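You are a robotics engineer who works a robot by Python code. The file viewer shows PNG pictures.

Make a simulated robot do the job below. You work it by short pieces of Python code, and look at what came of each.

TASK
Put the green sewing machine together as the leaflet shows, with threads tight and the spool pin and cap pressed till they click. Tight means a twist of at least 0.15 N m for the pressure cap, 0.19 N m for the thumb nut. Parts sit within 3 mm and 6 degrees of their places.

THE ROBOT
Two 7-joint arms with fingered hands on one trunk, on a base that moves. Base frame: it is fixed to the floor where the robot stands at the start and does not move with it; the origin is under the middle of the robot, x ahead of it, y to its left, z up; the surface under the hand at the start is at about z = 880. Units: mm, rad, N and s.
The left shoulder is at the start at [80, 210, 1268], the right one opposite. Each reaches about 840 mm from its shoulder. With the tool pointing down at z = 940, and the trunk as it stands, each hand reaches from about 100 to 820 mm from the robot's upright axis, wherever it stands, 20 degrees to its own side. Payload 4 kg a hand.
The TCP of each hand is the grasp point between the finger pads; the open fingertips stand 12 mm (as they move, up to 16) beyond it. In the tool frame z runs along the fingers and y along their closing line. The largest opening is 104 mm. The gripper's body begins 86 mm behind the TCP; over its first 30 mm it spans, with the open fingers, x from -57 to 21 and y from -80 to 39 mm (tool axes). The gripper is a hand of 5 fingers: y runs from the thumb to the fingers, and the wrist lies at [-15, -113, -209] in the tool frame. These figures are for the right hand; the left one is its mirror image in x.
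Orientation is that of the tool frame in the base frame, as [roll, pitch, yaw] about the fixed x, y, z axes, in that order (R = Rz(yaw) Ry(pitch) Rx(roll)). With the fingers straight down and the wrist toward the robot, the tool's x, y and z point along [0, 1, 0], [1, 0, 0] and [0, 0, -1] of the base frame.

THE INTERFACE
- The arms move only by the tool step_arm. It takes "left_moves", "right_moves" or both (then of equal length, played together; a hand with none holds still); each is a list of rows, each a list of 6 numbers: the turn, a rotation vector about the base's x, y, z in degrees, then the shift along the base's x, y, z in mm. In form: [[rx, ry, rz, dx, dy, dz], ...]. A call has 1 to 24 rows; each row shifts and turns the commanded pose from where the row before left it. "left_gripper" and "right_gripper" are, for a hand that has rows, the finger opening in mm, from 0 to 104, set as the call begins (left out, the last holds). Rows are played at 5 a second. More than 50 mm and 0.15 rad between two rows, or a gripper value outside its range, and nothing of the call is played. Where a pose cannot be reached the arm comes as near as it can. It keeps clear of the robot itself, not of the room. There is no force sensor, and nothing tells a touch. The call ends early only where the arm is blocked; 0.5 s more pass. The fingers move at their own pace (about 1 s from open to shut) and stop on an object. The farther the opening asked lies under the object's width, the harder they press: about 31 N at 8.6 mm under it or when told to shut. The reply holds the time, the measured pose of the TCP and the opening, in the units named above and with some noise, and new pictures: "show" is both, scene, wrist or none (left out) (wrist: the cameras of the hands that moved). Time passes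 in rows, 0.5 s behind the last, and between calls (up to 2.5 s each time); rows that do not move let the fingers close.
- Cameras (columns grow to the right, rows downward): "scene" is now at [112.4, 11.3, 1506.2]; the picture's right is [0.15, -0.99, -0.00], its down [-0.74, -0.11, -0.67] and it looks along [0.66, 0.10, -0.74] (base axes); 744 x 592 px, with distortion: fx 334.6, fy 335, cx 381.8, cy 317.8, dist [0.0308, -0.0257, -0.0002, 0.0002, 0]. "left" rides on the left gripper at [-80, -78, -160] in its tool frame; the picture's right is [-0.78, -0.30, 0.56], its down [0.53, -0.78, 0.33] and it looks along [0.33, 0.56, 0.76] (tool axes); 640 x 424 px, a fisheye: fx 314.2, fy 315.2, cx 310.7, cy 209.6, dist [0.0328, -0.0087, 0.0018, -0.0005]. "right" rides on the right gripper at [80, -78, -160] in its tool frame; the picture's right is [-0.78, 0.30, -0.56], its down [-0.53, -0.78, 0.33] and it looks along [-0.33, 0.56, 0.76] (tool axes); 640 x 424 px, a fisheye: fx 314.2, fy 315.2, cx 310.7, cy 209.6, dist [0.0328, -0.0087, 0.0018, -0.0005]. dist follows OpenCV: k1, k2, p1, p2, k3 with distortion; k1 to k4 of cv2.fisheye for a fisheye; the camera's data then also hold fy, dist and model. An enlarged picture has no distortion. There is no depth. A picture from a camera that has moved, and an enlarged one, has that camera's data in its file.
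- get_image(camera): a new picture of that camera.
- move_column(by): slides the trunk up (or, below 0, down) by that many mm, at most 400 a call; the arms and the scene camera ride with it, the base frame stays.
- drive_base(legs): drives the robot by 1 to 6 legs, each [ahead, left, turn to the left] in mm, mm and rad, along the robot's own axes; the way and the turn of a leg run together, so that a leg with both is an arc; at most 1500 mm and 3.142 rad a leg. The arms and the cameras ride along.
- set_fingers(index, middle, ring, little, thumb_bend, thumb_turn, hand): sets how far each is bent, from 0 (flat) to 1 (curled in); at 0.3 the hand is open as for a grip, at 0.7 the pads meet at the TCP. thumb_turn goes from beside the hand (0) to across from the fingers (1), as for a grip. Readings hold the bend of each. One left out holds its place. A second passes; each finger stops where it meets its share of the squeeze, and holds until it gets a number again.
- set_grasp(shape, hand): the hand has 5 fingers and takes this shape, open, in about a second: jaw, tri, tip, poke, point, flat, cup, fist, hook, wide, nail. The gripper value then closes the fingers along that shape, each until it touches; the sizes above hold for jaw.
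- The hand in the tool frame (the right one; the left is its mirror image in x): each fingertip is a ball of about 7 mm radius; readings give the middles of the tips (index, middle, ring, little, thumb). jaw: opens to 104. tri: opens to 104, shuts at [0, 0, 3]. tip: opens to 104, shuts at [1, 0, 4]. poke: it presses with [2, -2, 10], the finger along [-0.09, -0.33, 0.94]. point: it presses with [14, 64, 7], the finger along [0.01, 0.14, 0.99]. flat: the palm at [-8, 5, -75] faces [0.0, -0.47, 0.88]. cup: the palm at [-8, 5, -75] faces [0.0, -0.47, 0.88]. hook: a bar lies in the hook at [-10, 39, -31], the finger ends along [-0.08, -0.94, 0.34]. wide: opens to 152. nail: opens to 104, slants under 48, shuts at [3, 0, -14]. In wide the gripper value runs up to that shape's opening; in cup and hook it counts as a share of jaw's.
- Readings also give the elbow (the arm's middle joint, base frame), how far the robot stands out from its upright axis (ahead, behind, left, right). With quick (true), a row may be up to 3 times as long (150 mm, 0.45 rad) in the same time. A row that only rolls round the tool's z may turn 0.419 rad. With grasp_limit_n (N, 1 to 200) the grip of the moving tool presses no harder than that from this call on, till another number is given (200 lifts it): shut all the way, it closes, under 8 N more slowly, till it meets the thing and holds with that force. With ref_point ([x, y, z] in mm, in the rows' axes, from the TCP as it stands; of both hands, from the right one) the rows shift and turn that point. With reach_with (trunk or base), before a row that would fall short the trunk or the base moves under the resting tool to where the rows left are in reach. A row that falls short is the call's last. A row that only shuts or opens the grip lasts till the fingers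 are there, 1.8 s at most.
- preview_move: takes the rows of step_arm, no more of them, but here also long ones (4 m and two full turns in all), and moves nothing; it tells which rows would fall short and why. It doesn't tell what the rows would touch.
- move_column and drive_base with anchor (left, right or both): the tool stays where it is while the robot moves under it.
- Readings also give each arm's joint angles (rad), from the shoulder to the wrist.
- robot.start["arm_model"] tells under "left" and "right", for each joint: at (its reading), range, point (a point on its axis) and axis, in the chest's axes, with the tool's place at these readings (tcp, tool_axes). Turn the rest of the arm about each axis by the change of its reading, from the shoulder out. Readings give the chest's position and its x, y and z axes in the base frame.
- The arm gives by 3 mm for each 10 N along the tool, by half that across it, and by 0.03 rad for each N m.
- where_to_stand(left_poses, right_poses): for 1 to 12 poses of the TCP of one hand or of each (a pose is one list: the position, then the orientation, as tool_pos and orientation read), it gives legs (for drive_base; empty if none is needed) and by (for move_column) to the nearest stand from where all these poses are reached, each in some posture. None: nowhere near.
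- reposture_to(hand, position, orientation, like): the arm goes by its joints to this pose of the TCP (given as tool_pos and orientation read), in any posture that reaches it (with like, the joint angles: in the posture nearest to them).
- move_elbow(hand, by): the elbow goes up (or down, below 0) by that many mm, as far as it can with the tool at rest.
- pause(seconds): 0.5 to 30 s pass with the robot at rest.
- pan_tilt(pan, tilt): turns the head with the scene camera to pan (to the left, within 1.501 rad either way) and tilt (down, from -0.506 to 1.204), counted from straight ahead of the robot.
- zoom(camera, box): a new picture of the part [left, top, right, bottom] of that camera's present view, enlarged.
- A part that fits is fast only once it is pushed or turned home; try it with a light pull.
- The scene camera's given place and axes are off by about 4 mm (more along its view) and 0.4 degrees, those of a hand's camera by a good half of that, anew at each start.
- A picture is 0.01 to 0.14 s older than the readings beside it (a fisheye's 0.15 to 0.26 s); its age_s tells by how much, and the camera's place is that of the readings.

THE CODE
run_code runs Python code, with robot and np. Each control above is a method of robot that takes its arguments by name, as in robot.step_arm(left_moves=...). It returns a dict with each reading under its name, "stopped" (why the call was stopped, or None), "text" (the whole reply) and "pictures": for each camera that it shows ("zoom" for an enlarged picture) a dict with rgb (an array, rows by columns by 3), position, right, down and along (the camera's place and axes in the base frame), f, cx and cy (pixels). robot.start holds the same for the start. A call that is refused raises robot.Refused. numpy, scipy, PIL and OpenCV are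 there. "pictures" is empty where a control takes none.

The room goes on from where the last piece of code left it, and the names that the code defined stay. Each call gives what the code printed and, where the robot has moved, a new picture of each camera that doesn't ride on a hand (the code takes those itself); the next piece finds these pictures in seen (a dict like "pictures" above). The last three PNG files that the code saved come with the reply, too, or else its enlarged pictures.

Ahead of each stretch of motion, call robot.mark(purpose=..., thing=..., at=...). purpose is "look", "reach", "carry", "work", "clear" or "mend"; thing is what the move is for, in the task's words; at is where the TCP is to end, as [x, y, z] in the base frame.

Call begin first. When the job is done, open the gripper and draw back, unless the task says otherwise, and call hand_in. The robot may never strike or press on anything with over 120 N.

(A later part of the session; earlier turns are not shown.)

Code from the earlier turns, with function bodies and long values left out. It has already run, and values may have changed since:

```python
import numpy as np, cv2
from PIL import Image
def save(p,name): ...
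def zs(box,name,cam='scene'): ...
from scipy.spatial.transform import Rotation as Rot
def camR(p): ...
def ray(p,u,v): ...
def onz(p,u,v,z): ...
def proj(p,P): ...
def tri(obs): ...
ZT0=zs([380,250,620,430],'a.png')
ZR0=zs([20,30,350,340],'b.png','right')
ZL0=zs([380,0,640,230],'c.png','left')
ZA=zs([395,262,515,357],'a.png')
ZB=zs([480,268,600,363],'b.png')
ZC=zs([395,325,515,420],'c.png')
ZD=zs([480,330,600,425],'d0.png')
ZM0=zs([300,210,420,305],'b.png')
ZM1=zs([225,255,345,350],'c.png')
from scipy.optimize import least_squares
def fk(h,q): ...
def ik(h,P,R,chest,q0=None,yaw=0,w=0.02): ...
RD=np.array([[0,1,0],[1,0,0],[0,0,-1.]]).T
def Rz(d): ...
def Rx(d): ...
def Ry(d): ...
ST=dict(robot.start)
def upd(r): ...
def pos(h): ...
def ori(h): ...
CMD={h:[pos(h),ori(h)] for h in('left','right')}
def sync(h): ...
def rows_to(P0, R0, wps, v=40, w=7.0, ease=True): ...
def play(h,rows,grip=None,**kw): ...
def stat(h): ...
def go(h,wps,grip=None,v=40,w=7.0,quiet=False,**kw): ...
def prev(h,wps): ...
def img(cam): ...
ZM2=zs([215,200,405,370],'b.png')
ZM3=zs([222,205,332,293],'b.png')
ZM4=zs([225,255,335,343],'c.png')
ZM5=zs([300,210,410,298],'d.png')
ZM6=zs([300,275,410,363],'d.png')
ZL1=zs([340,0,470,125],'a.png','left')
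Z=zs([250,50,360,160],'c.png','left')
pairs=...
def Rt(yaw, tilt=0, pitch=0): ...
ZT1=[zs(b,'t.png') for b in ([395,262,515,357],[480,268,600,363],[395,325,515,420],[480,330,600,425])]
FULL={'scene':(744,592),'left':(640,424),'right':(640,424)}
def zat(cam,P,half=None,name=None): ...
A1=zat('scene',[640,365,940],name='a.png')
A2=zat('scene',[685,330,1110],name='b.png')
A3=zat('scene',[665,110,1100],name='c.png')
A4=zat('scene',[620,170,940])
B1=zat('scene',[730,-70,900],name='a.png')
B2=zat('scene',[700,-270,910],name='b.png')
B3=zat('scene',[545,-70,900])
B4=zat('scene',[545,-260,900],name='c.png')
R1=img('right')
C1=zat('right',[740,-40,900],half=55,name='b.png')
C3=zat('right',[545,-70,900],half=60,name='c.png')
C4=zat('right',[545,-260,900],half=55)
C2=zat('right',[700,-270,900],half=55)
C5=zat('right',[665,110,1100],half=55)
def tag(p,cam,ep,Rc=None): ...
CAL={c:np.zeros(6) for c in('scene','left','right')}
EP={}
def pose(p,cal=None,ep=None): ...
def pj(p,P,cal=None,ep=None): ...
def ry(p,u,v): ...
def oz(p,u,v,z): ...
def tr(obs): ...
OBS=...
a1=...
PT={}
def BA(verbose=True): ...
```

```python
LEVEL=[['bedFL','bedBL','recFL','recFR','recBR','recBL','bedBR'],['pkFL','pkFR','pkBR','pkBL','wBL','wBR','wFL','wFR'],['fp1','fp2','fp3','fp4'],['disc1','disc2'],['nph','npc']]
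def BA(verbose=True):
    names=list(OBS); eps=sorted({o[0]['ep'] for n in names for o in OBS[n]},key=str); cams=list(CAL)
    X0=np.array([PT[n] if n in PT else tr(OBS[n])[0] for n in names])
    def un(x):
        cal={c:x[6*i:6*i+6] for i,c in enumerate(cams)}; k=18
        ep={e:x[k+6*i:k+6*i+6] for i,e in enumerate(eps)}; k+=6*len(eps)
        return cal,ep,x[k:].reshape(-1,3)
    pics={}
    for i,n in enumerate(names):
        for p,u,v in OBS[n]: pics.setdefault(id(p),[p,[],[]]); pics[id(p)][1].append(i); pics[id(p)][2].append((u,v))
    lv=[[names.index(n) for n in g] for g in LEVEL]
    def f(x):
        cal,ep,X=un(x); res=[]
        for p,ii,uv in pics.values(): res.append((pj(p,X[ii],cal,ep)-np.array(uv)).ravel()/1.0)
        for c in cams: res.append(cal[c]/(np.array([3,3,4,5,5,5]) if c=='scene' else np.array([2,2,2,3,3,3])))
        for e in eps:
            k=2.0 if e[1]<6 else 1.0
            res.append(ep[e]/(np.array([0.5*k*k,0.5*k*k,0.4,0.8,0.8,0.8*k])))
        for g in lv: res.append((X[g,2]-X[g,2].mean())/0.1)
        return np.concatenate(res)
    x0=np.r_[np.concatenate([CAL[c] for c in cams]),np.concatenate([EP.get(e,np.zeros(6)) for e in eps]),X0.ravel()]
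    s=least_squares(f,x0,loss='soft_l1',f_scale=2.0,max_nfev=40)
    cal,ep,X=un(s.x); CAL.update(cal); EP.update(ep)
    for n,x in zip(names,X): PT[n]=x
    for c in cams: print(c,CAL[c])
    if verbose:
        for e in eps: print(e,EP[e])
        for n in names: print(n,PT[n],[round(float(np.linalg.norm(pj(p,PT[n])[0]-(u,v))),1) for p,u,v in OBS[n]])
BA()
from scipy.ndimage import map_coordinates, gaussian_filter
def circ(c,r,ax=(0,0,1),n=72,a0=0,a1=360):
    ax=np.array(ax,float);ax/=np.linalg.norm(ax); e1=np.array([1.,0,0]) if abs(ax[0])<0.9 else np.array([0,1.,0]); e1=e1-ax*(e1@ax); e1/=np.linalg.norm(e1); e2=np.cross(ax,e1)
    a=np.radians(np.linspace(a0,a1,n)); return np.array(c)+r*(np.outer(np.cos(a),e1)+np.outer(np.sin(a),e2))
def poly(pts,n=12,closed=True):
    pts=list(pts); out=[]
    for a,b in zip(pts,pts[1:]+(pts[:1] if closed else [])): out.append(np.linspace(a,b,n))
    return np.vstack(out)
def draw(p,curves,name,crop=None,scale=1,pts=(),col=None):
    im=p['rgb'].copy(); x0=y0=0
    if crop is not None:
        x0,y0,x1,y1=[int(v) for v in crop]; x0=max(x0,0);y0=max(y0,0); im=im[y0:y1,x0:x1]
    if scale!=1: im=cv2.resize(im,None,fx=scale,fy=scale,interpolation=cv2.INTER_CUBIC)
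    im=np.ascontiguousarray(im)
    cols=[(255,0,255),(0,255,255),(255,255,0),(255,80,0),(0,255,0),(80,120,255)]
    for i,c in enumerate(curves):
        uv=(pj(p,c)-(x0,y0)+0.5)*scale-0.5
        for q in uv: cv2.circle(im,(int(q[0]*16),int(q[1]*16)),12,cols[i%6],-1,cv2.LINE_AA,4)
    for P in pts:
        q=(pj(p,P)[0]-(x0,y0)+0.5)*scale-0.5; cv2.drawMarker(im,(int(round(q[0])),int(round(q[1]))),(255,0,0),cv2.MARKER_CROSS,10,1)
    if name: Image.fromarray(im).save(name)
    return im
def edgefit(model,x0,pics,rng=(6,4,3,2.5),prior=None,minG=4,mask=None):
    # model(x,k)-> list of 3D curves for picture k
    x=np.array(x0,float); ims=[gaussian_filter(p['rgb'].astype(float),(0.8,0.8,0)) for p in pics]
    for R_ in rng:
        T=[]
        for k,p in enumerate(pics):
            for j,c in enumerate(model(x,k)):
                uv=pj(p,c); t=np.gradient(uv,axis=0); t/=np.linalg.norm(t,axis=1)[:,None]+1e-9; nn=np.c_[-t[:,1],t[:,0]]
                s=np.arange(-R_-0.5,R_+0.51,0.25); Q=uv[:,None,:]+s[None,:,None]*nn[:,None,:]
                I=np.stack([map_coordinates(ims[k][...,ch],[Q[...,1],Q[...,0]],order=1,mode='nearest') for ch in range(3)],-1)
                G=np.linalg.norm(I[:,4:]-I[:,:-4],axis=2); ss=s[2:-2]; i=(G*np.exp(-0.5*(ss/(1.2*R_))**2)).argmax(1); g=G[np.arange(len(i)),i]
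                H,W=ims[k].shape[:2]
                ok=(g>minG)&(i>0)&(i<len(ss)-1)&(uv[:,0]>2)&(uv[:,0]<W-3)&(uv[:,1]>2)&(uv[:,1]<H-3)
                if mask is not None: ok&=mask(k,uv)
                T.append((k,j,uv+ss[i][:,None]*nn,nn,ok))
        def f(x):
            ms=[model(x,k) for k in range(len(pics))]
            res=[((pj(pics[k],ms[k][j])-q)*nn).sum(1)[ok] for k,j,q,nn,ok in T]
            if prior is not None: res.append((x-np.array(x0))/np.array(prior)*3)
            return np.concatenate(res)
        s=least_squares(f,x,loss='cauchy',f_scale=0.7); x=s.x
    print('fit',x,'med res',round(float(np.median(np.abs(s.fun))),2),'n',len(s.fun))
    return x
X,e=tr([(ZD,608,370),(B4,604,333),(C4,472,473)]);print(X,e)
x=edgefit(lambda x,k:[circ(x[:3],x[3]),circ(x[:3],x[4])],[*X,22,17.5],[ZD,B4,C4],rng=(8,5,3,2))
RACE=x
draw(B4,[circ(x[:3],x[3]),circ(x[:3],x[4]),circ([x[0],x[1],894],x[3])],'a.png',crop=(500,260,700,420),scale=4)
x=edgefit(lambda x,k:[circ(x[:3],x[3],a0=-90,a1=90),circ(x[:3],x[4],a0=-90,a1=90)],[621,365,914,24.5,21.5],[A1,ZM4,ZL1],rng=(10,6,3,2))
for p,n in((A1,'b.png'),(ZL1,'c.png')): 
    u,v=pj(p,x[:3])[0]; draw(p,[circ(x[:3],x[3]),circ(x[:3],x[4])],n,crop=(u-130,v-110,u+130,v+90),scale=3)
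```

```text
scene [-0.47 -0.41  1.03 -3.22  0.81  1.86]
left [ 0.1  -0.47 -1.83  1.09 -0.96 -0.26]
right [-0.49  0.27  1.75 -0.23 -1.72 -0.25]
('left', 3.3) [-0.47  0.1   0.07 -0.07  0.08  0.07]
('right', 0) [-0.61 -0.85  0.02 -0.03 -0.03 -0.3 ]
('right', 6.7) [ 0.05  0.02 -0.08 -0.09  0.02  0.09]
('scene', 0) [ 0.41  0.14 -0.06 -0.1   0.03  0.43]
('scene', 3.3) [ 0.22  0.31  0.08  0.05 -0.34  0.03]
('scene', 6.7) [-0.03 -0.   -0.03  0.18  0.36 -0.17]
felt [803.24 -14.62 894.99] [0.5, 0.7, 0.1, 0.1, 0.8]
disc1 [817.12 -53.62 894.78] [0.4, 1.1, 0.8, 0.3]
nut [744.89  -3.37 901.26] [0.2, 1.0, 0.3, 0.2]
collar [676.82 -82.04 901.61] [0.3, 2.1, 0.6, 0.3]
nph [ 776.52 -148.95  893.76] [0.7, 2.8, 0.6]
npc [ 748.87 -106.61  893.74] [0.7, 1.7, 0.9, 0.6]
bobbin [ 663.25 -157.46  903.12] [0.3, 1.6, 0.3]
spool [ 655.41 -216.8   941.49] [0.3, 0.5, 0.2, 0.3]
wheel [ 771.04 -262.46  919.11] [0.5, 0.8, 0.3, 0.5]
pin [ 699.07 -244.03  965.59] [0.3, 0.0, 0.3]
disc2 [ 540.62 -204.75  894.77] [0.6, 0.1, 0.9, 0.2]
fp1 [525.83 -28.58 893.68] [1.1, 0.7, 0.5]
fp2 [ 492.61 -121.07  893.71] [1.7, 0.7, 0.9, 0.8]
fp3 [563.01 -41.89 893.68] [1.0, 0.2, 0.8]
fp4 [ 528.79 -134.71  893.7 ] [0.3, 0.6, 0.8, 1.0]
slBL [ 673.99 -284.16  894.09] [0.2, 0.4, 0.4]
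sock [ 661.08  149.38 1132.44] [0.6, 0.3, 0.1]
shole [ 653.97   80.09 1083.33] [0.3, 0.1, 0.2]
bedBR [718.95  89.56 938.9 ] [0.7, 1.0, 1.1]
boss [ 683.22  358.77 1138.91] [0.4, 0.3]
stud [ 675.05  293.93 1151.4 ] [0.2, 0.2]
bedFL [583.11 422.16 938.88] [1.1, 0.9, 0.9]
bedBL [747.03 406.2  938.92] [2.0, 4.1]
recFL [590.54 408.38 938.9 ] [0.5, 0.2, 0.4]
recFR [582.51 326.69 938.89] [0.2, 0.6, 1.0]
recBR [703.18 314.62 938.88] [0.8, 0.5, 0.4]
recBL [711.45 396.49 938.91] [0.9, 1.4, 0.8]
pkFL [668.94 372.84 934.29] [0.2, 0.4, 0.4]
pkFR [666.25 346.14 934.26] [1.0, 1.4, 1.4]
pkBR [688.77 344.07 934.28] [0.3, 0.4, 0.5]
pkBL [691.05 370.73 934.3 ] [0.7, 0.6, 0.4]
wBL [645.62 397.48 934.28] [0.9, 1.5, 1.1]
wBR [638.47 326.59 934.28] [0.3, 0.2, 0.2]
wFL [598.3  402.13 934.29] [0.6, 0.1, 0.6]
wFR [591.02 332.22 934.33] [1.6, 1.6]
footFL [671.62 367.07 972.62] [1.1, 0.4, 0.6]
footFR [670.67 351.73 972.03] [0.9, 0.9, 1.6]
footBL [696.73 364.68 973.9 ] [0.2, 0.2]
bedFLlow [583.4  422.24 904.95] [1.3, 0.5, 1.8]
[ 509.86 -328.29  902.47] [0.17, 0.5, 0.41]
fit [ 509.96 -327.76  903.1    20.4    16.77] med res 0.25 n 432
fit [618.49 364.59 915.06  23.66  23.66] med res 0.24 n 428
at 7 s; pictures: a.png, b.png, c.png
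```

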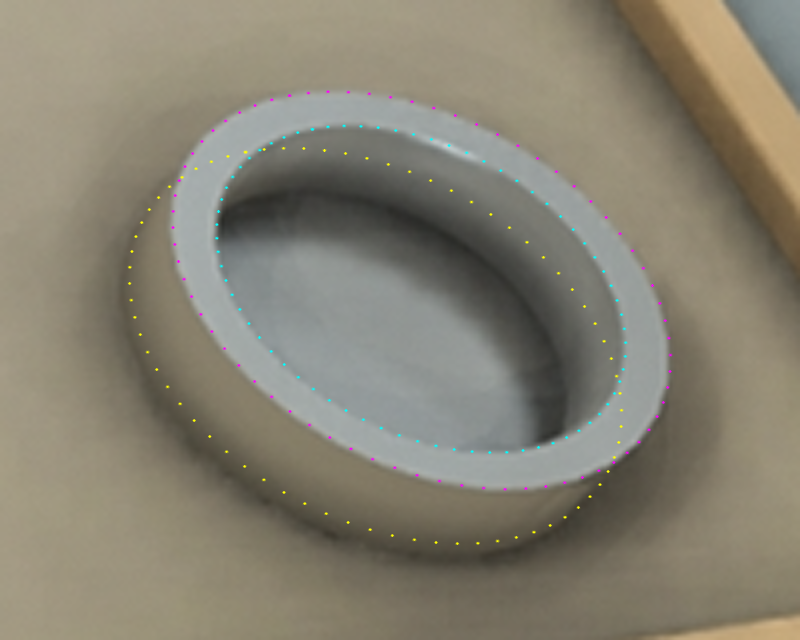

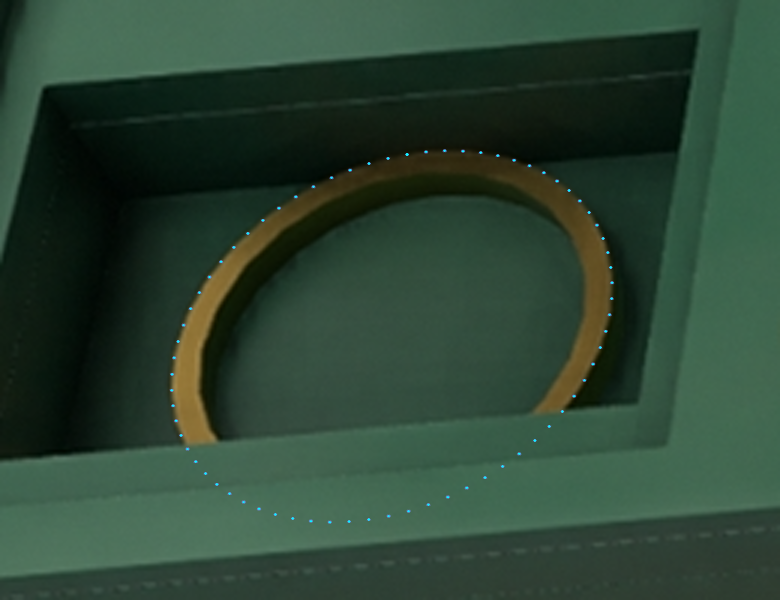

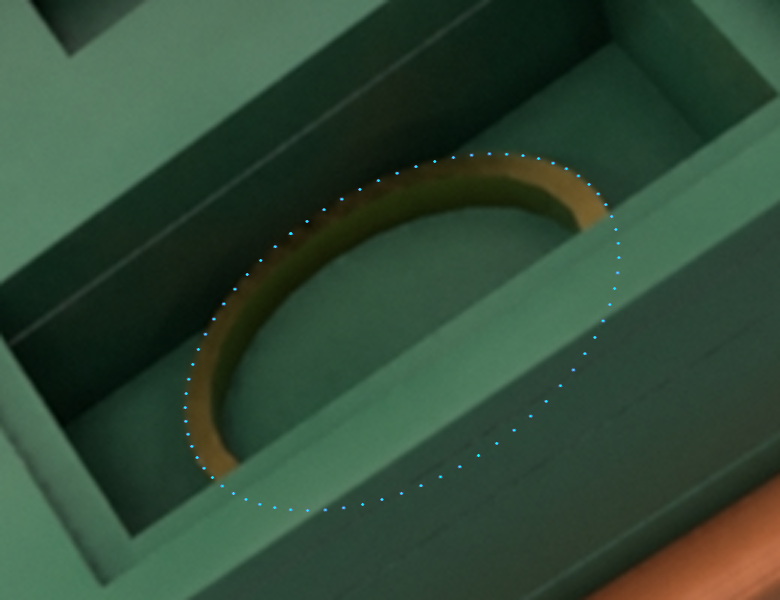

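```python
robot.mark(purpose='reach',thing='hook race',at=[510,-328,900])
r=upd(robot.set_grasp(shape='tip',hand='right')); print(r['text'])
def zat(cam,P,half=None,name=None):
    p=img(cam); u,v=proj(p,P)[0]; W,H=FULL[cam]
    if cam=='scene': hw=half or 62; hh=hw*592/744
    else: hw=hh=half or 50
    u=np.clip(u,hw,W-hw); v=np.clip(v,hh,H-hh)
    z=robot.zoom(camera=cam,box=[float(u-hw),float(v-hh),float(u+hw),float(v+hh)])['pictures']['zoom']
    z['tool']={h:(pos(h),ori(h)) for h in('left','right')}
    tag(z,cam,ST['clock'],None if cam=='scene' else ori(cam))
    if name: save(z,name)
    return z
def tips(h): return pos(h)+np.array(ST[h+'_fingertips'])@ori(h).T
z=zat('scene',pos('right')+[0,0,50],half=100); draw(z,[],'a.png',pts=tips('right'))
z=zat('right',pos('right')+[0,0,20],half=150); draw(z,[],'b.png',pts=tips('right'))
```

```text
clock: 7.6
left_tool_pos: [491.5, 707.1, 1061.2]
left_orientation: [-3.14, 0.0, 1.567]
left_finger_gap: 103.8
left_shape: jaw
left_bend: [0.3, 0.3, 0.3, 0.3, 0.3, 0.97]
left_fingertips: [[-6.2, 57.0, 3.4], [11.0, 58.9, 4.6], [27.5, 59.6, 0.2], [42.7, 57.4, -19.4], [-0.1, -58.9, 1.7]]
left_joint angles: [1.67, 1.009, -0.883, 1.59, 1.185, -1.566, -0.407]
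left_elbow: [153.1, 622.6, 1094.3]
right_tool_pos: [563.3, -107.0, 1197.5]
right_orientation: [-3.139, 0.0, 1.567]
right_finger_gap: 103.4
right_shape: tip
right_bend: [0.31, 0.92, 0.94, 0.93, 0.3, 0.97]
right_fingertips: [[0.8, 58.1, 3.5], [-8.9, -2.5, -44.9], [-23.9, -7.1, -52.6], [-36.3, -10.0, -56.6], [0.0, -59.5, 1.7]]
right_joint angles: [0.908, 1.278, -0.665, 1.955, 1.04, -2.014, 0.548]
right_elbow: [354.9, -274.2, 1165.1]
trunk travel left (down, up): [-642.0, 198.0]
robot x, y, heading: [110.1, 168.6, -0.002]
stands out: [519.0, 270.0, 604.0, 516.0]
chest position: [114.9, 167.3, 1266.9]
chest axes: [[1.0, -0.003, -0.0018], [0.003, 1.0, -0.0005], [0.0018, 0.0005, 1.0]]
head pan, tilt: [-0.199, 0.869]
at 8 s; pictures: scene, a.png, b.png
```

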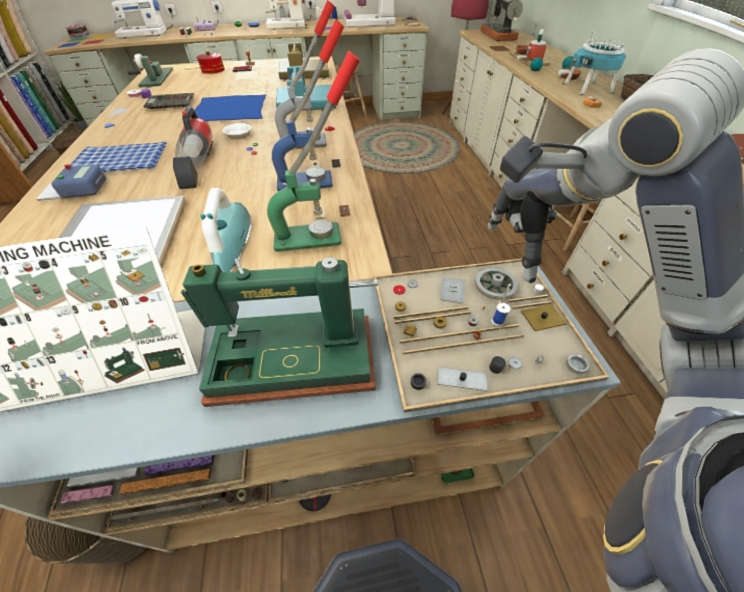

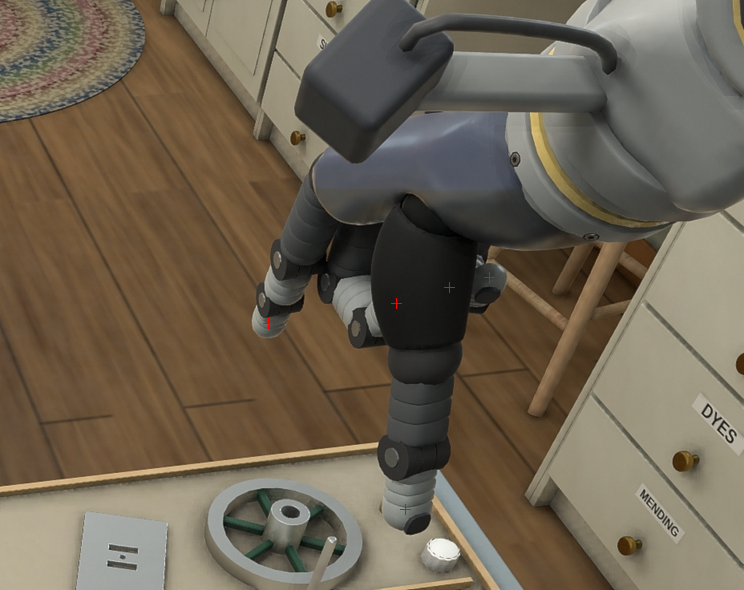

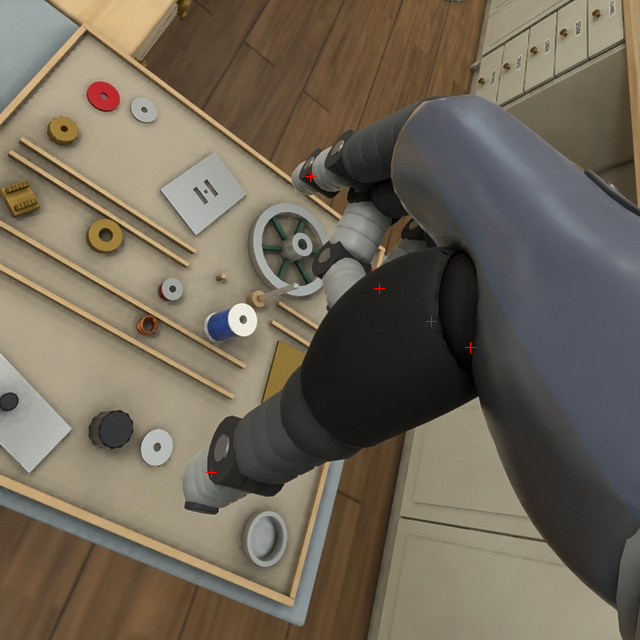

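```python
HS=zat('scene',pos('right')+[-20,0,80],half=125); HR=z
def seg(a,b,r,r2=None,n=None):
    a=np.array(a,float);b=np.array(b,float);n=n or max(2,int(np.linalg.norm(b-a)/6)+1)
    return np.c_[np.linspace(a,b,n),np.linspace(r,r if r2 is None else r2,n)]
def handmodel(gap=104,h='right',it=None,tt=None):
    S=[]
    for x in (-42,-26,-10,8): S.append(seg([x,24,-73],[x*0.8-3,-42,-108],16,19))
    S.append(seg([-15,-62,-128],[-15,-113,-209],42))
    for x,t,dz in((-10,[-9,-2.5,-45],0),(-27,[-24,-7,-52.6],-3),(-45,[-36,-10,-56.6],-12)):
        S+= [seg([x,28,-68],[x,22,-27+dz],10),seg([x,22,-27+dz],[t[0],-1,-25+dz*1.3],9),seg([t[0],-1,-25+dz*1.3],t,8)]
    it=np.array(it if it is not None else [1,gap/2+7,4.]); tt=np.array(tt if tt is not None else [0,-gap/2-7.5,2.5])
    k=np.clip(gap/104,0,1)
    pip=np.array([7,33+17*k,-30-6*k]); dip=it+(pip-it)*0.45+[0,2,0]
    S+=[seg([10,28,-68],pip,10),seg(pip,dip,9),seg(dip,it,8,7)]
    tb=np.array([2,-32,-85.]); tm=np.array([1,-32-15*k,-48]); tip_=tt+(tm-tt)*0.42+[0,-1,0]
    S+=[seg(tb,tm,17,13),seg(tm,tip_,11),seg(tip_,tt,10,8)]
    S+=[seg([80,-78,-160],[85,-87,-172],27),seg([80,-87,-172],[10,-110,-185],14)]
    S=np.vstack(S)
    if h=='left': S[:,0]*=-1
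    return S
def drawhand(p,h,S,name,P=None,R=None):
    P=p['tool'][h][0] if P is None else P; R=p['tool'][h][1] if R is None else R
    W=P+S[:,:3]@R.T; t,Rc=pose(p); im=p['rgb'].copy(); m=np.zeros(im.shape[:2],np.uint8)
    for w,r in zip(W,S[:,3]):
        if (w-t)@Rc[:,2]<r+5: continue
        d=(w-t)/np.linalg.norm(w-t); c=pj(p,circ(w,r,d,n=20)); cv2.fillPoly(m,[np.round(c).astype(np.int32)],255)
    cs,_=cv2.findContours(m,cv2.RETR_LIST,cv2.CHAIN_APPROX_NONE); cv2.drawContours(im,cs,-1,(255,0,255),1); Image.fromarray(im).save(name)
drawhand(HS,'right',handmodel(),'a.png'); drawhand(HR,'right',handmodel(),'b.png')
```

```text
at 8 s; pictures: a.png, b.png
```

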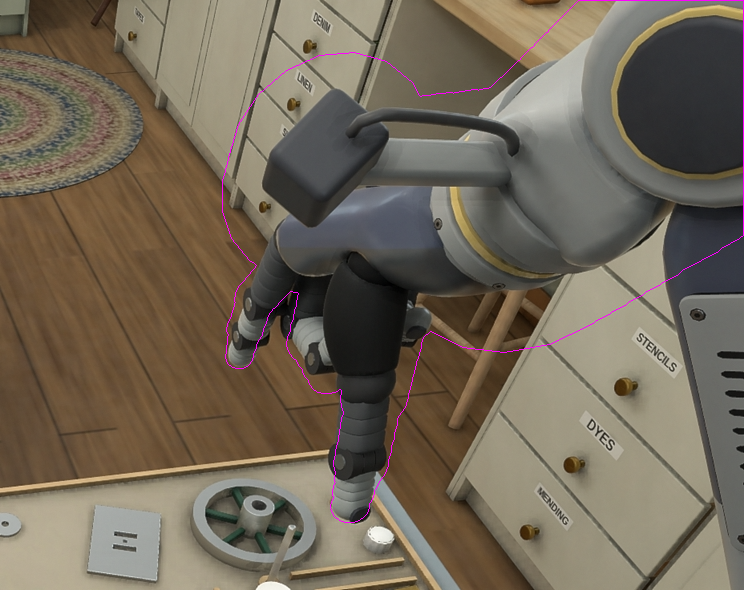

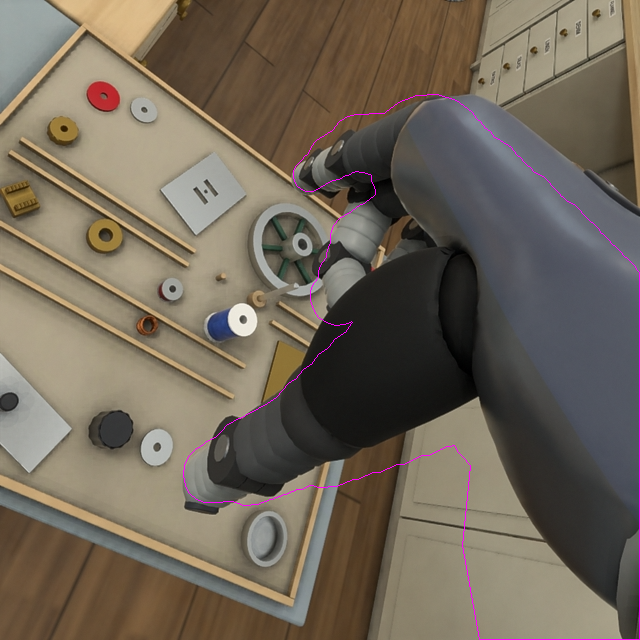

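```python
PSI=-5.6; MO=np.array([678.8,358.4,0]); RM=Rz(PSI)
def mw(u,w,z): return MO+RM@np.array([u,w,z],float)
def wm(P): return (np.array(P)-MO)@RM
for n in ('bedFL','bedBL','bedBR','recFL','recBR','pkFL','pkBR','wBL','wFR','footFL','footFR','footBL','boss','stud','sock','shole'): print(n,wm(PT[n]))
for n,o in dict(railtopF=[(ZM3,113,161),(A2,119,382)],railbotF=[(ZM3,199,394),(A2,254,588),(A1,196,106),(ZL1,104,111)],railtopR=[(ZM3,131,163),(A2,140,382)],studbase=[(ZM3,427,124),(A2,485,262)]).items():
    X,e=tr(o); print(n,wm(X),e)
BOX=dict(head=(-22,28,-26,26,1020,1127),rail=(-22,28,26,33,1018,1112),arm=(-16,22,-190,-26,1070,1114),col=(-23,29,-236,-184,939,1121),foot=(-8,19,-8,8,971,974),bars=(-3,16,-4,4,974,1020),bed=(-101,63,-264,54,905,939),shaft=(-3,9,-292,-236,1072,1084),boss=(-7,13,-10,10,1127,1139),stud=(0,6,-68,-62,1114,1152),sock=(-10,16,-223,-197,1121,1133))
def boxedges(b):
    u0,u1,w0,w1,z0,z1=b; c=[(u0,w0),(u0,w1),(u1,w1),(u1,w0)]
    return np.vstack([poly([mw(u,w,z) for u,w in c],25) for z in (z0,z1)]+[np.linspace(mw(u,w,z0),mw(u,w,z1),25) for u,w in c])
draw(A2,[boxedges(b) for b in BOX.values()],'a.png');draw(ZM2,[boxedges(b) for b in BOX.values()],'b.png');draw(C5,[boxedges(BOX[b]) for b in ('col','shaft','sock')],'c.png')
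```

```text
bedFL [-101.46   54.12  938.88]
bedBL [ 63.24  54.23 938.92]
bedBR [  66.19 -263.64  938.9 ]
recFL [-92.71  41.13 938.9 ]
recBR [ 28.54 -41.19 938.88]
pkFL [-11.23  13.41 934.29]
pkBR [ 11.32 -13.29 934.28]
wBL [-36.84  35.66 934.28]
wFR [-84.8  -34.62 934.33]
footFL [ -8.     7.93 972.62]
footFR [ -7.44  -7.44 972.03]
footBL [ 17.24   8.   973.9 ]
boss [   4.36    0.79 1138.91]
stud [   2.56  -64.53 1151.4 ]
sock [   2.76 -209.76 1132.44]
shole [   2.45 -279.41 1083.33]
railtopF [ -19.68   32.85 1109.44] [0.28, 0.28]
railbotF [ -20.48   32.01 1019.33] [0.24, 0.58, 0.5, 0.22]
railtopR [ -19.24   27.46 1108.93] [0.7, 0.7]
studbase [   0.64  -66.12 1125.06] [0.21, 0.21]
at 8 s; pictures: a.png, b.png, c.png
```

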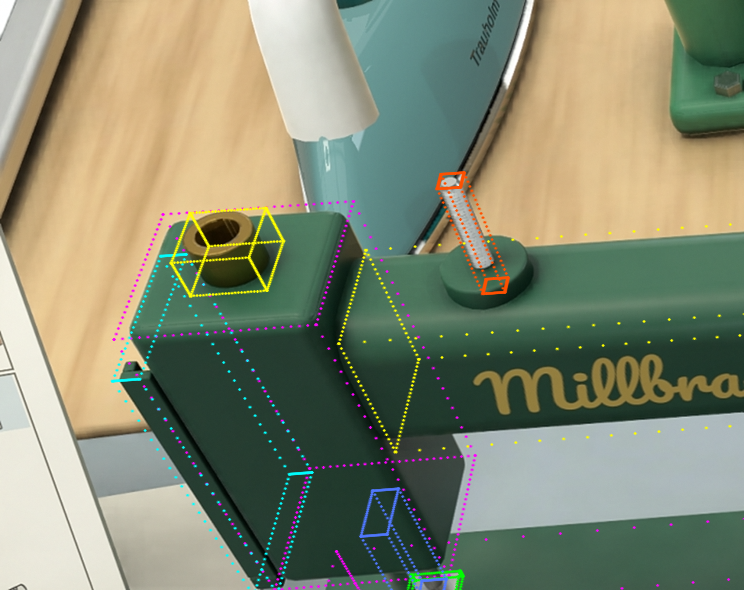

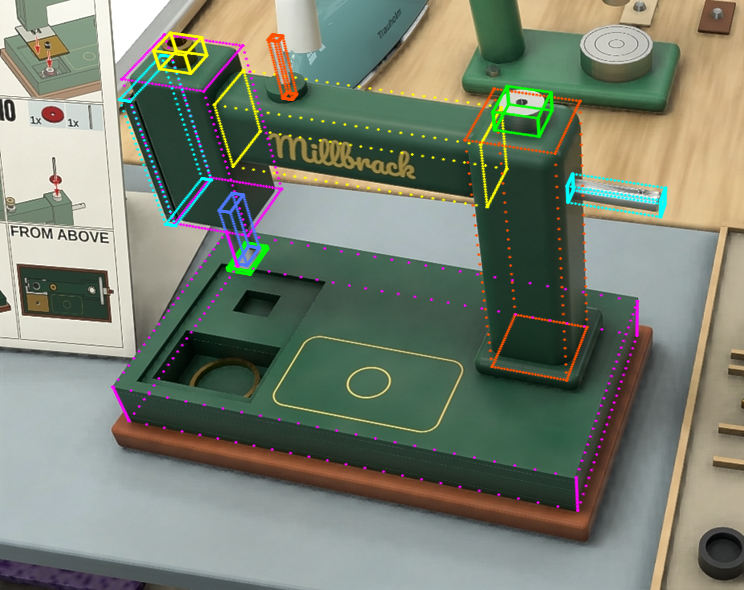

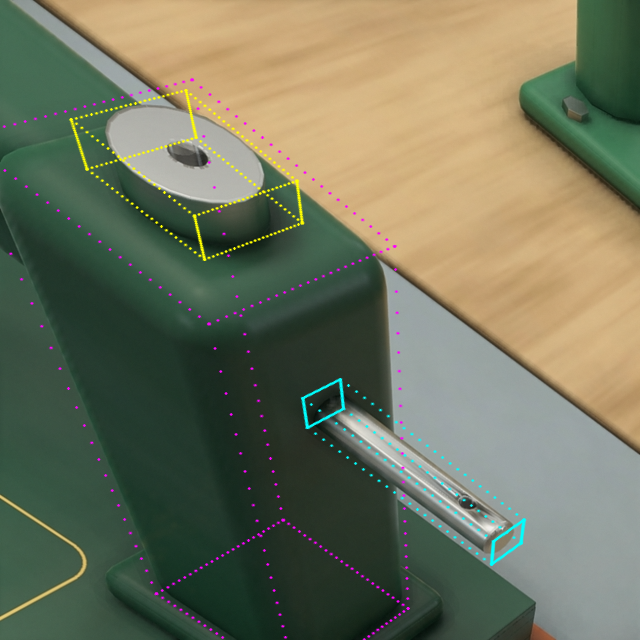

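```python
BOX.pop('bed',None)
BOX.update(bedR=(-101,63,-264,-41.2,905,938.9),bedL=(-101,63,41.2,54,905,938.9),bedF=(-101,-92.7,-42,42,905,938.9),bedB=(28.5,63,-42,42,905,938.9),
 recB=(-36.8,29,-42,42,905,934.3),recL=(-93,-36,35.6,42,905,934.3),recR=(-93,-36,-42,-35.4,905,934.3),recF=(-93,-84.7,-42,42,905,934.3),wellfloor=(-93,-36,-42,42,900,911.3),table=(-210,180,-800,520,860,888))
def clear(P,R,S,boxes=None,thr=15,ret=False):
    W=wm(np.array(P)+S[:,:3]@R.T); out={}
    for n,b in (boxes or BOX).items():
        lo=np.array(b[0::2]);hi=np.array(b[1::2]); d=np.maximum(lo-W,W-hi)
        sd=np.linalg.norm(np.maximum(d,0),axis=1)+np.minimum(d.max(1),0)-S[:,3]
        i=sd.argmin()
        if sd[i]<thr: out[n]=(round(float(sd[i]),1),[int(v) for v in S[i,:3]])
    return out
WELL=mw(-60.7,0.2,0); print(WELL)
for yaw in (30,54,84,114):
    for tilt in (0,-10,-20,-30):
        print(yaw,tilt,clear(WELL+[0,0,932],Rt(yaw,tilt),handmodel(41),thr=10))
print()
for yaw in (84.4,):
    for tilt in (-35,-45,-55,-65):
        print(yaw,tilt,clear(mw(0,0,942),Rt(yaw,tilt),handmodel(22),thr=12))
```

```text
[618.41 364.52   0.  ]
30 0 {'head': (-6.4, [-41, 13, -78]), 'foot': (7.0, [-45, 23, -46]), 'bars': (5.1, [-42, 24, -73]), 'bedL': (9.5, [3, 34, -12]), 'bedF': (-1.5, [0, -31, -11]), 'recB': (-6.7, [1, 29, -1]), 'recL': (6.8, [3, 34, -12]), 'recR': (9.9, [0, -29, -4]), 'recF': (-6.8, [0, -28, 2]), 'wellfloor': (9.7, [1, 27, 4])}
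30 -10 {'head': (-6.8, [-42, 24, -73]), 'foot': (6.6, [-45, 22, -39]), 'bars': (6.1, [-42, 24, -73]), 'bedL': (7.6, [3, 34, -12]), 'bedF': (-2.5, [0, -31, -11]), 'recB': (-6.6, [1, 29, -1]), 'recL': (4.9, [3, 34, -12]), 'recF': (-6.5, [0, -28, 2]), 'wellfloor': (9.6, [1, 27, 4])}
30 -20 {'head': (-4.1, [-42, 24, -73]), 'rail': (8.1, [-26, 24, -73]), 'bedL': (5.2, [4, 36, -19]), 'bedF': (-3.7, [0, -31, -11]), 'recB': (-6.5, [1, 29, -1]), 'recL': (2.9, [3, 34, -12]), 'recF': (-6.7, [0, -29, -4]), 'wellfloor': (9.6, [1, 27, 4])}
30 -30 {'head': (3.6, [-42, 24, -73]), 'rail': (6.6, [-42, 24, -73]), 'bedL': (2.2, [4, 36, -19]), 'bedF': (-5.1, [0, -31, -11]), 'recB': (-6.4, [1, 29, -1]), 'recL': (0.9, [3, 34, -12]), 'recF': (-7.1, [0, -29, -4]), 'wellfloor': (9.7, [1, 27, 4])}
54 0 {'head': (-12.5, [-40, 2, -84]), 'rail': (6.8, [-26, 24, -73]), 'foot': (-7.2, [-45, 22, -39]), 'bars': (-6.7, [-42, 24, -73]), 'bedR': (5.8, [0, -31, -11]), 'bedL': (1.5, [3, 34, -12]), 'bedF': (7.2, [0, -31, -11]), 'recB': (3.0, [1, 29, -1]), 'recL': (-0.1, [2, 32, -6]), 'recR': (1.6, [0, -29, -4]), 'recF': (0.5, [0, -29, -4]), 'wellfloor': (9.7, [1, 27, 4])}
54 -10 {'head': (-8.2, [-41, 18, -75]), 'rail': (4.8, [-42, 24, -73]), 'foot': (0.1, [-45, 22, -39]), 'bars': (4.2, [-45, 22, -39]), 'bedR': (6.8, [0, -31, -11]), 'bedL': (0.1, [3, 34, -12]), 'bedF': (5.5, [0, -31, -11]), 'recB': (3.2, [1, 29, -1]), 'recL': (-1.0, [2, 32, -6]), 'recR': (2.0, [0, -29, -4]), 'recF': (-0.2, [0, -29, -4]), 'wellfloor': (9.6, [1, 27, 4])}
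54 -20 {'head': (-1.1, [-42, 24, -73]), 'rail': (3.0, [-42, 24, -73]), 'foot': (9.4, [-45, 22, -39]), 'bedR': (7.6, [0, -31, -11]), 'bedL': (-1.3, [3, 34, -12]), 'bedF': (3.1, [0, -33, -18]), 'recB': (2.6, [1, 27, 4]), 'recL': (-1.8, [2, 32, -6]), 'recR': (2.3, [0, -29, -4]), 'recF': (-0.9, [0, -29, -4]), 'wellfloor': (9.6, [1, 27, 4])}
54 -30 {'bedR': (8.3, [0, -31, -11]), 'bedL': (-2.6, [3, 34, -12]), 'bedF': (0.4, [0, -33, -18]), 'recB': (2.0, [1, 27, 4]), 'recL': (-2.7, [2, 32, -6]), 'recR': (2.6, [0, -29, -4]), 'recF': (-1.6, [0, -29, -4]), 'wellfloor': (9.7, [1, 27, 4])}
84 0 {'head': (-18.0, [-39, -9, -90]), 'rail': (-3.6, [-41, 18, -75]), 'arm': (-11.8, [-15, -68, -138]), 'foot': (3.4, [-40, 10, -39]), 'bars': (0.5, [-40, 2, -84]), 'bedR': (1.7, [0, -31, -11]), 'bedL': (-0.9, [3, 34, -12]), 'recL': (-2.2, [2, 32, -6]), 'recR': (-2.4, [0, -29, -4]), 'wellfloor': (9.7, [1, 27, 4])}
84 -10 {'head': (-4.2, [-41, 13, -78]), 'rail': (-3.9, [-42, 24, -73]), 'bedR': (1.6, [0, -31, -11]), 'bedL': (-1.4, [3, 34, -12]), 'recL': (-2.7, [2, 32, -6]), 'recR': (-2.4, [0, -29, -4]), 'wellfloor': (9.6, [1, 27, 4])}
84 -20 {'head': (8.6, [-42, 24, -73]), 'rail': (8.3, [-42, 24, -73]), 'bedR': (1.4, [0, -31, -11]), 'bedL': (-2.1, [3, 34, -12]), 'recL': (-3.3, [2, 32, -6]), 'recR': (-2.5, [0, -29, -4]), 'recF': (9.4, [3, 34, -12]), 'wellfloor': (9.6, [1, 27, 4])}
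84 -30 {'bedR': (1.1, [0, -31, -11]), 'bedL': (-2.7, [3, 34, -12]), 'bedF': (9.9, [5, 38, -25]), 'recL': (-4.0, [2, 32, -6]), 'recR': (-2.6, [0, -29, -4]), 'recF': (6.8, [4, 36, -19]), 'wellfloor': (9.7, [1, 27, 4])}
114 0 {'head': (-30.3, [-37, -36, -105]), 'rail': (-10.5, [-40, 2, -84]), 'arm': (-52.8, [-15, -89, -171]), 'bars': (-1.7, [-37, -25, -99]), 'stud': (-34.5, [-15, -92, -176]), 'bedR': (5.4, [0, -31, -11]), 'bedL': (4.6, [3, 34, -12]), 'bedF': (3.7, [3, 34, -12]), 'recB': (0.9, [0, -29, -4]), 'recL': (2.0, [2, 32, -6]), 'recR': (1.3, [0, -29, -4]), 'recF': (-0.5, [2, 32, -6]), 'wellfloor': (9.7, [1, 27, 4])}
114 -10 {'head': (-15.6, [-36, -42, -108]), 'rail': (4.2, [-40, 7, -81]), 'arm': (-30.1, [-15, -96, -182]), 'stud': (-6.4, [-15, -92, -176]), 'bedR': (4.4, [0, -31, -11]), 'bedL': (5.2, [3, 34, -12]), 'bedF': (1.7, [3, 34, -12]), 'recB': (1.6, [0, -29, -4]), 'recL': (2.3, [2, 32, -6]), 'recR': (0.9, [0, -29, -4]), 'recF': (-1.6, [2, 32, -6]), 'wellfloor': (9.6, [1, 27, 4])}
114 -20 {'head': (3.7, [-37, -36, -105]), 'arm': (-2.9, [-15, -99, -187]), 'bedR': (3.0, [0, -33, -18]), 'bedL': (5.8, [3, 34, -12]), 'bedF': (-0.3, [3, 34, -12]), 'recB': (1.3, [0, -28, 2]), 'recL': (2.5, [2, 32, -6]), 'recR': (0.5, [0, -29, -4]), 'recF': (-2.8, [2, 32, -6]), 'wellfloor': (9.6, [1, 27, 4])}
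114 -30 {'bedR': (1.0, [0, -33, -18]), 'bedL': (6.3, [3, 34, -12]), 'bedF': (-2.2, [3, 34, -12]), 'recB': (1.0, [0, -28, 2]), 'recL': (2.6, [3, 34, -12]), 'recR': (-0.1, [0, -31, -11]), 'recF': (-4.0, [2, 32, -6]), 'wellfloor': (9.7, [1, 27, 4])}

84.4 -35 {'head': (-26.7, [-41, 13, -78]), 'rail': (-14.0, [-42, 24, -73]), 'arm': (5.4, [-15, -62, -128]), 'foot': (-6.4, [-9, 6, -25]), 'bars': (-12.0, [-36, -1, -40]), 'bedL': (7.7, [3, 28, -11]), 'recB': (-3.2, [1, 18, 4])}
84.4 -45 {'head': (-16.1, [-42, 24, -73]), 'rail': (-14.0, [-42, 24, -73]), 'foot': (-3.6, [-24, -1, -28]), 'bars': (-8.7, [-36, -1, -40]), 'bedR': (10.8, [0, -26, -18]), 'bedL': (6.6, [3, 28, -11]), 'recB': (-2.8, [1, 18, 4])}
84.4 -55 {'head': (-3.4, [-45, 26, -60]), 'rail': (-5.3, [-45, 26, -60]), 'foot': (-4.4, [-24, -1, -28]), 'bars': (-2.1, [-24, -1, -28]), 'bedR': (8.9, [0, -26, -18]), 'bedL': (5.0, [4, 31, -18]), 'recB': (-2.4, [1, 18, 4]), 'recL': (10.9, [7, 36, -31])}
84.4 -65 {'head': (6.4, [-45, 25, -53]), 'rail': (4.7, [-45, 25, -53]), 'foot': (-0.7, [-24, -1, -28]), 'bars': (4.0, [-24, -1, -28]), 'bedR': (7.1, [0, -26, -18]), 'bedL': (1.0, [7, 36, -31]), 'recB': (-1.9, [1, 18, 4]), 'recL': (5.3, [7, 36, -31]), 'recR': (11.2, [0, -29, -30])}
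at 8 s; pictures: none, as the robot has not moved
```

```python
print('leaflet', tr([(Z if False else A1,165,381),(ZL1,123,529)]))
def camat(h,P,R):
    s=-1 if h=='right' else 1
    Rc=np.array([[-0.78,-0.30*s,0.56*s],[0.53*s,-0.78,0.33],[0.33*s,0.56,0.76]]).T
    Rc=ori(h).T@camR(img(h)); Rw=R@Rc
    return dict(position=np.array(P)+R@np.array([-80*s,-78,-160.]),right=Rw[:,0],down=Rw[:,1],along=Rw[:,2],f=314.2,fy=315.2,cx=310.7,cy=209.6,dist=np.array([0.0328,-0.0087,0.0018,-0.0005]),model='fisheye')
for P,yaw in (([575,620,1050],-35),([560,600,1040],-30),([560,600,1060],-45)):
    c=camat('left',P,Rt(yaw)); print(P,yaw,c['position'],proj(c,[WELL+[0,0,920],mw(0,0,934),mw(3,0,1139),mw(3,30,1060)]).round().tolist())
Rr=Rt(30,-25)
prev('right',[([480,-300,1000],Rr),([510,-328,904],Rr),([510,-328,1000],Rr),([540,100,1050],Rt(50,-25)),(WELL+[-20,0,990],Rt(58,-25)),(WELL+[0,0,935],None)])
prev('left',[([560,600,1050],Rt(-35))])
print(proj(camat('right',[490,-315,960],Rr),[[510,-328,900]]))
```

```text
leaflet (array([655.91, 453.05, 885.48]), [0.01, 0.01])
[575, 620, 1050] -35 [ 465.22  599.21 1210.  ] [[449.0, 73.0], [404.0, 58.0], [314.0, -82.0], [342.0, -3.0]]
[560, 600, 1040] -30 [ 452.45  569.72 1200.  ] [[448.0, 78.0], [403.0, 59.0], [307.0, -87.0], [335.0, -5.0]]
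[560, 600, 1060] -45 [ 448.28  598.59 1220.  ] [[403.0, 93.0], [359.0, 85.0], [259.0, -34.0], [293.0, 37.0]]
every row is in reach
right fingertips at the last pose, as now bent (base frame): [[648.0, 414.0, 932.0], [606.0, 368.0, 980.0], [612.0, 359.0, 993.0], [620.0, 352.0, 1002.0], [586.0, 315.0, 933.0]]
every row is in reach
left fingertips at the last pose, as now bent (base frame): [[604.0, 562.0, 1047.0], [615.0, 575.0, 1046.0], [625.0, 589.0, 1050.0], [632.0, 603.0, 1069.0], [512.0, 634.0, 1048.0]]
[[258.75 266.6 ]]
at 8 s; pictures: scene
```

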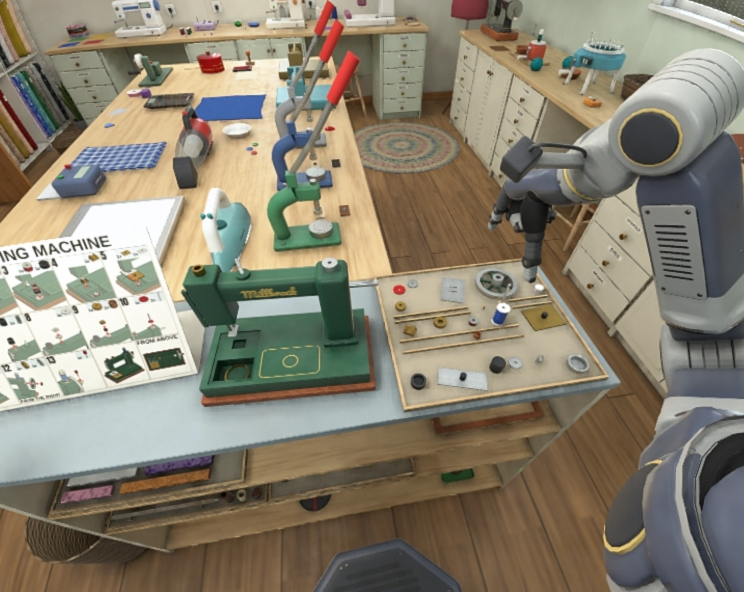

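```python
for n,o in dict(cornerFR_in=[(C4,530,628),(ZT0,690,511)],cornerFR_out=[(ZR0,516,526),(ZT0,703,517)],cornerBL=[(B1,47,118),(ZA,97,22)],cornerBR=[(ZB,561,87),(ZR0,606,315)],cornerFL=[(ZT0,27,409),(ZR0,101,302)],
 d1L=[(B1,165,350),(C1,121,271),(ZA,115,242)],d2L=[(B1,171,382),(C1,88,311),(ZA,110,270)],d3L=[(B1,201,497),(ZA,92,376)],d4L=[(B1,218,564),(ZA,82,434)],
 d1R=[(B1,609,292),(ZA,573,300)],d2R=[(B1,622,321),(ZA,574,331)],d3R=[(B2,407,436),(ZB,316,439),(C2,212,481)],d4R=[(B2,439,496),(ZB,325,505),(C2,175,579)],d5L=[(B2,351,289),(ZB,323,292),(C2,323,275)],d6L=[(B2,373,330),(ZB,328,335),(C2,300,337)],d5R=[(B2,577,260),(ZB,590,326)],d6R=[(B2,603,299),(ZB,601,370)],peg=[(B2,203,326),(ZB,144,284),(C2,141,193)]).items():
    X,e=tr(o); print(n,X,e)
for u,v in((744,408),(0,527)): print('front rim inner',oz(B4,u,v,900))
for u,v in((744,385),(480,0)): print('right rim inner',oz(B4,u,v,900))
```

```text
Traceback (most recent call last):
  File "code25", line 5, in <module>
    X,e=tr(o); print(n,X,e)
        ~~^^^
  File "code18", line 28, in tr
    o,d=ry(p,u,v);M=np.eye(3)-np.outer(d,d);A+=M;b+=M@o;rs.append((o,d))
        ~~^^^^^^^
  File "code18", line 22, in ry
    t,R=pose(p); d=R@np.array([(u-p['cx'])/p['f'],(v-p['cy'])/p['f'],1]); return t,d/np.linalg.norm(d)
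        ~~~~^^^
  File "code18", line 15, in pose
    c=cal[p['cam']]; e=ep.get(p['ep'],np.zeros(6)); Rc=p['Rc']
          ~^^^^^^^
KeyError: 'cam'
at 8 s; pictures: none, as the robot has not moved
```

```python
tag(ZT0,'scene',0)
for n,o in dict(cornerFR_in=[(C4,530,628),(ZT0,690,511)],cornerFR_out=[(ZR0,516,526),(ZT0,703,517)],cornerBL=[(B1,47,118),(ZA,97,22)],cornerBR=[(ZB,561,87),(ZR0,606,315)],cornerFL=[(ZT0,27,409),(ZR0,101,302)],
 d1L=[(B1,165,350),(C1,121,271),(ZA,115,242)],d2L=[(B1,171,382),(C1,88,311),(ZA,110,270)],d3L=[(B1,201,497),(ZA,92,376)],d4L=[(B1,218,564),(ZA,82,434)],
 d1R=[(B1,609,292),(ZA,573,300)],d2R=[(B1,622,321),(ZA,574,331)],d3R=[(B2,407,436),(ZB,316,439),(C2,212,481)],d4R=[(B2,439,496),(ZB,325,505),(C2,175,579)],d5L=[(B2,351,289),(ZB,323,292),(C2,323,275)],d6L=[(B2,373,330),(ZB,328,335),(C2,300,337)],d5R=[(B2,577,260),(ZB,590,326)],d6R=[(B2,603,299),(ZB,601,370)],peg=[(B2,203,326),(ZB,144,284),(C2,141,193)]).items():
    X,e=tr(o); print(n,X,e)
for u,v in((744,408),(0,527)): print('front rim inner',oz(B4,u,v,900))
for u,v in((744,385),(480,0)): print('right rim inner',oz(B4,u,v,900))
```

```text
cornerFR_in [ 475.62 -368.7   897.06] [1.1, 1.1]
cornerFR_out [ 472.69 -376.47  895.18] [1.03, 1.03]
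cornerBL [858.63  39.23 895.82] [0.14, 0.14]
cornerBR [ 836.72 -381.61  907.74] [0.64, 0.64]
cornerFL [487.74  52.31 897.25] [0.87, 0.87]
d1L [717.39  19.42 897.8 ] [0.56, 0.45, 0.16]
d2L [702.03  20.2  896.57] [0.45, 0.15, 0.34]
d3L [644.41  22.28 897.39] [0.26, 0.26]
d4L [613.26  23.54 899.09] [0.05, 0.05]
d1R [ 709.32 -163.14  899.39] [0.28, 0.28]
d2R [ 694.72 -163.27  897.46] [0.07, 0.07]
d3R [ 634.92 -256.25  897.22] [0.42, 0.19, 0.24]
d4R [ 605.56 -255.58  896.19] [0.2, 0.23, 0.14]
d5L [ 711.2  -269.65  897.09] [0.1, 0.04, 0.07]
d6L [ 688.64 -268.6   896.88] [0.12, 0.22, 0.34]
d5R [ 707.17 -368.91  897.54] [0.05, 0.05]
d6R [ 684.67 -367.93  897.55] [0.03, 0.03]
peg [ 700.67 -198.94  901.97] [0.1, 0.12, 0.11]
front rim inner [ 473.92 -359.39  900.  ]
front rim inner [483.75 -93.17 900.  ]
right rim inner [ 482.   -364.94  900.  ]
right rim inner [ 662.56 -370.26  900.  ]
at 8 s; pictures: none, as the robot has not moved
```

```python
def go2(lw,rw,lg=None,rg=None,v=40,w=7.0,**kw):
    a,_,_=rows_to(*CMD['left'],lw,v,w); b,_,_=rows_to(*CMD['right'],rw,v,w)
    n=max(len(a),len(b)); a+=[[0]*6]*(n-len(a)); b+=[[0]*6]*(n-len(b))
    for i in range(0,n,24):
        k=dict(left_moves=[[float(x) for x in r_] for r_ in a[i:i+24]],right_moves=[[float(x) for x in r_] for r_ in b[i:i+24]])
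        if i==0 and lg is not None:k['left_gripper']=float(lg)
        if i==0 and rg is not None:k['right_gripper']=float(rg)
        r=upd(robot.step_arm(**k,**kw))
        if r['stopped']: print(r['text'][:500]); sync('left');sync('right'); return r
        for h,rows in(('left',a),('right',b)):
            for row in rows[i:i+24]: CMD[h]=[CMD[h][0]+np.array(row[3:]),Rot.from_rotvec(np.radians(row[:3])).as_matrix()@CMD[h][1]]
    stat('left');stat('right'); return r
Rr=Rt(56,-25)
prev('right',[([510,-328,945],Rr),([510,-328,904],Rr)])
robot.mark(purpose='reach',thing='hook race',at=[510,-328,904])
r=go2([([560,600,1050],Rt(-38))],[([510,-328,940],Rr)],rg=52)
print(ST['right_fingertips'],ST['right_joint angles'])
D1=zat('right',[510,-328,915],half=75,name='a.png')
D2=zat('scene',[510,-328,925],name='b.png')
D3=zat('left',mw(-35,0,930),half=55,name='c.png')
```

```text
every row is in reach
right fingertips at the last pose, as now bent (base frame): [[541.0, -280.0, 901.0], [498.0, -324.0, 949.0], [504.0, -333.0, 962.0], [511.0, -340.0, 971.0], [476.0, -377.0, 902.0]]
left t 10.5 pos [ 560.9  599.1 1052.6] dev [ 0.9 -0.9  2.6] rot dev [-0.   -0.19 -0.15] gap 103.8
right t 10.5 pos [ 512.4 -324.9  940.4] dev [2.4 3.1 0.4] rot dev [-0.12 -0.03 -0.05] gap 51.4
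[[0.7, 32.6, 4.3], [-9.0, -3.5, -47.3], [-24.8, -6.8, -54.9], [-35.6, -7.7, -62.6], [0.6, -34.6, 3.3]] [1.628, 0.632, -0.864, 1.518, 1.182, -1.553, -1.698]
at 10 s; pictures: scene, a.png, b.png, c.png
```

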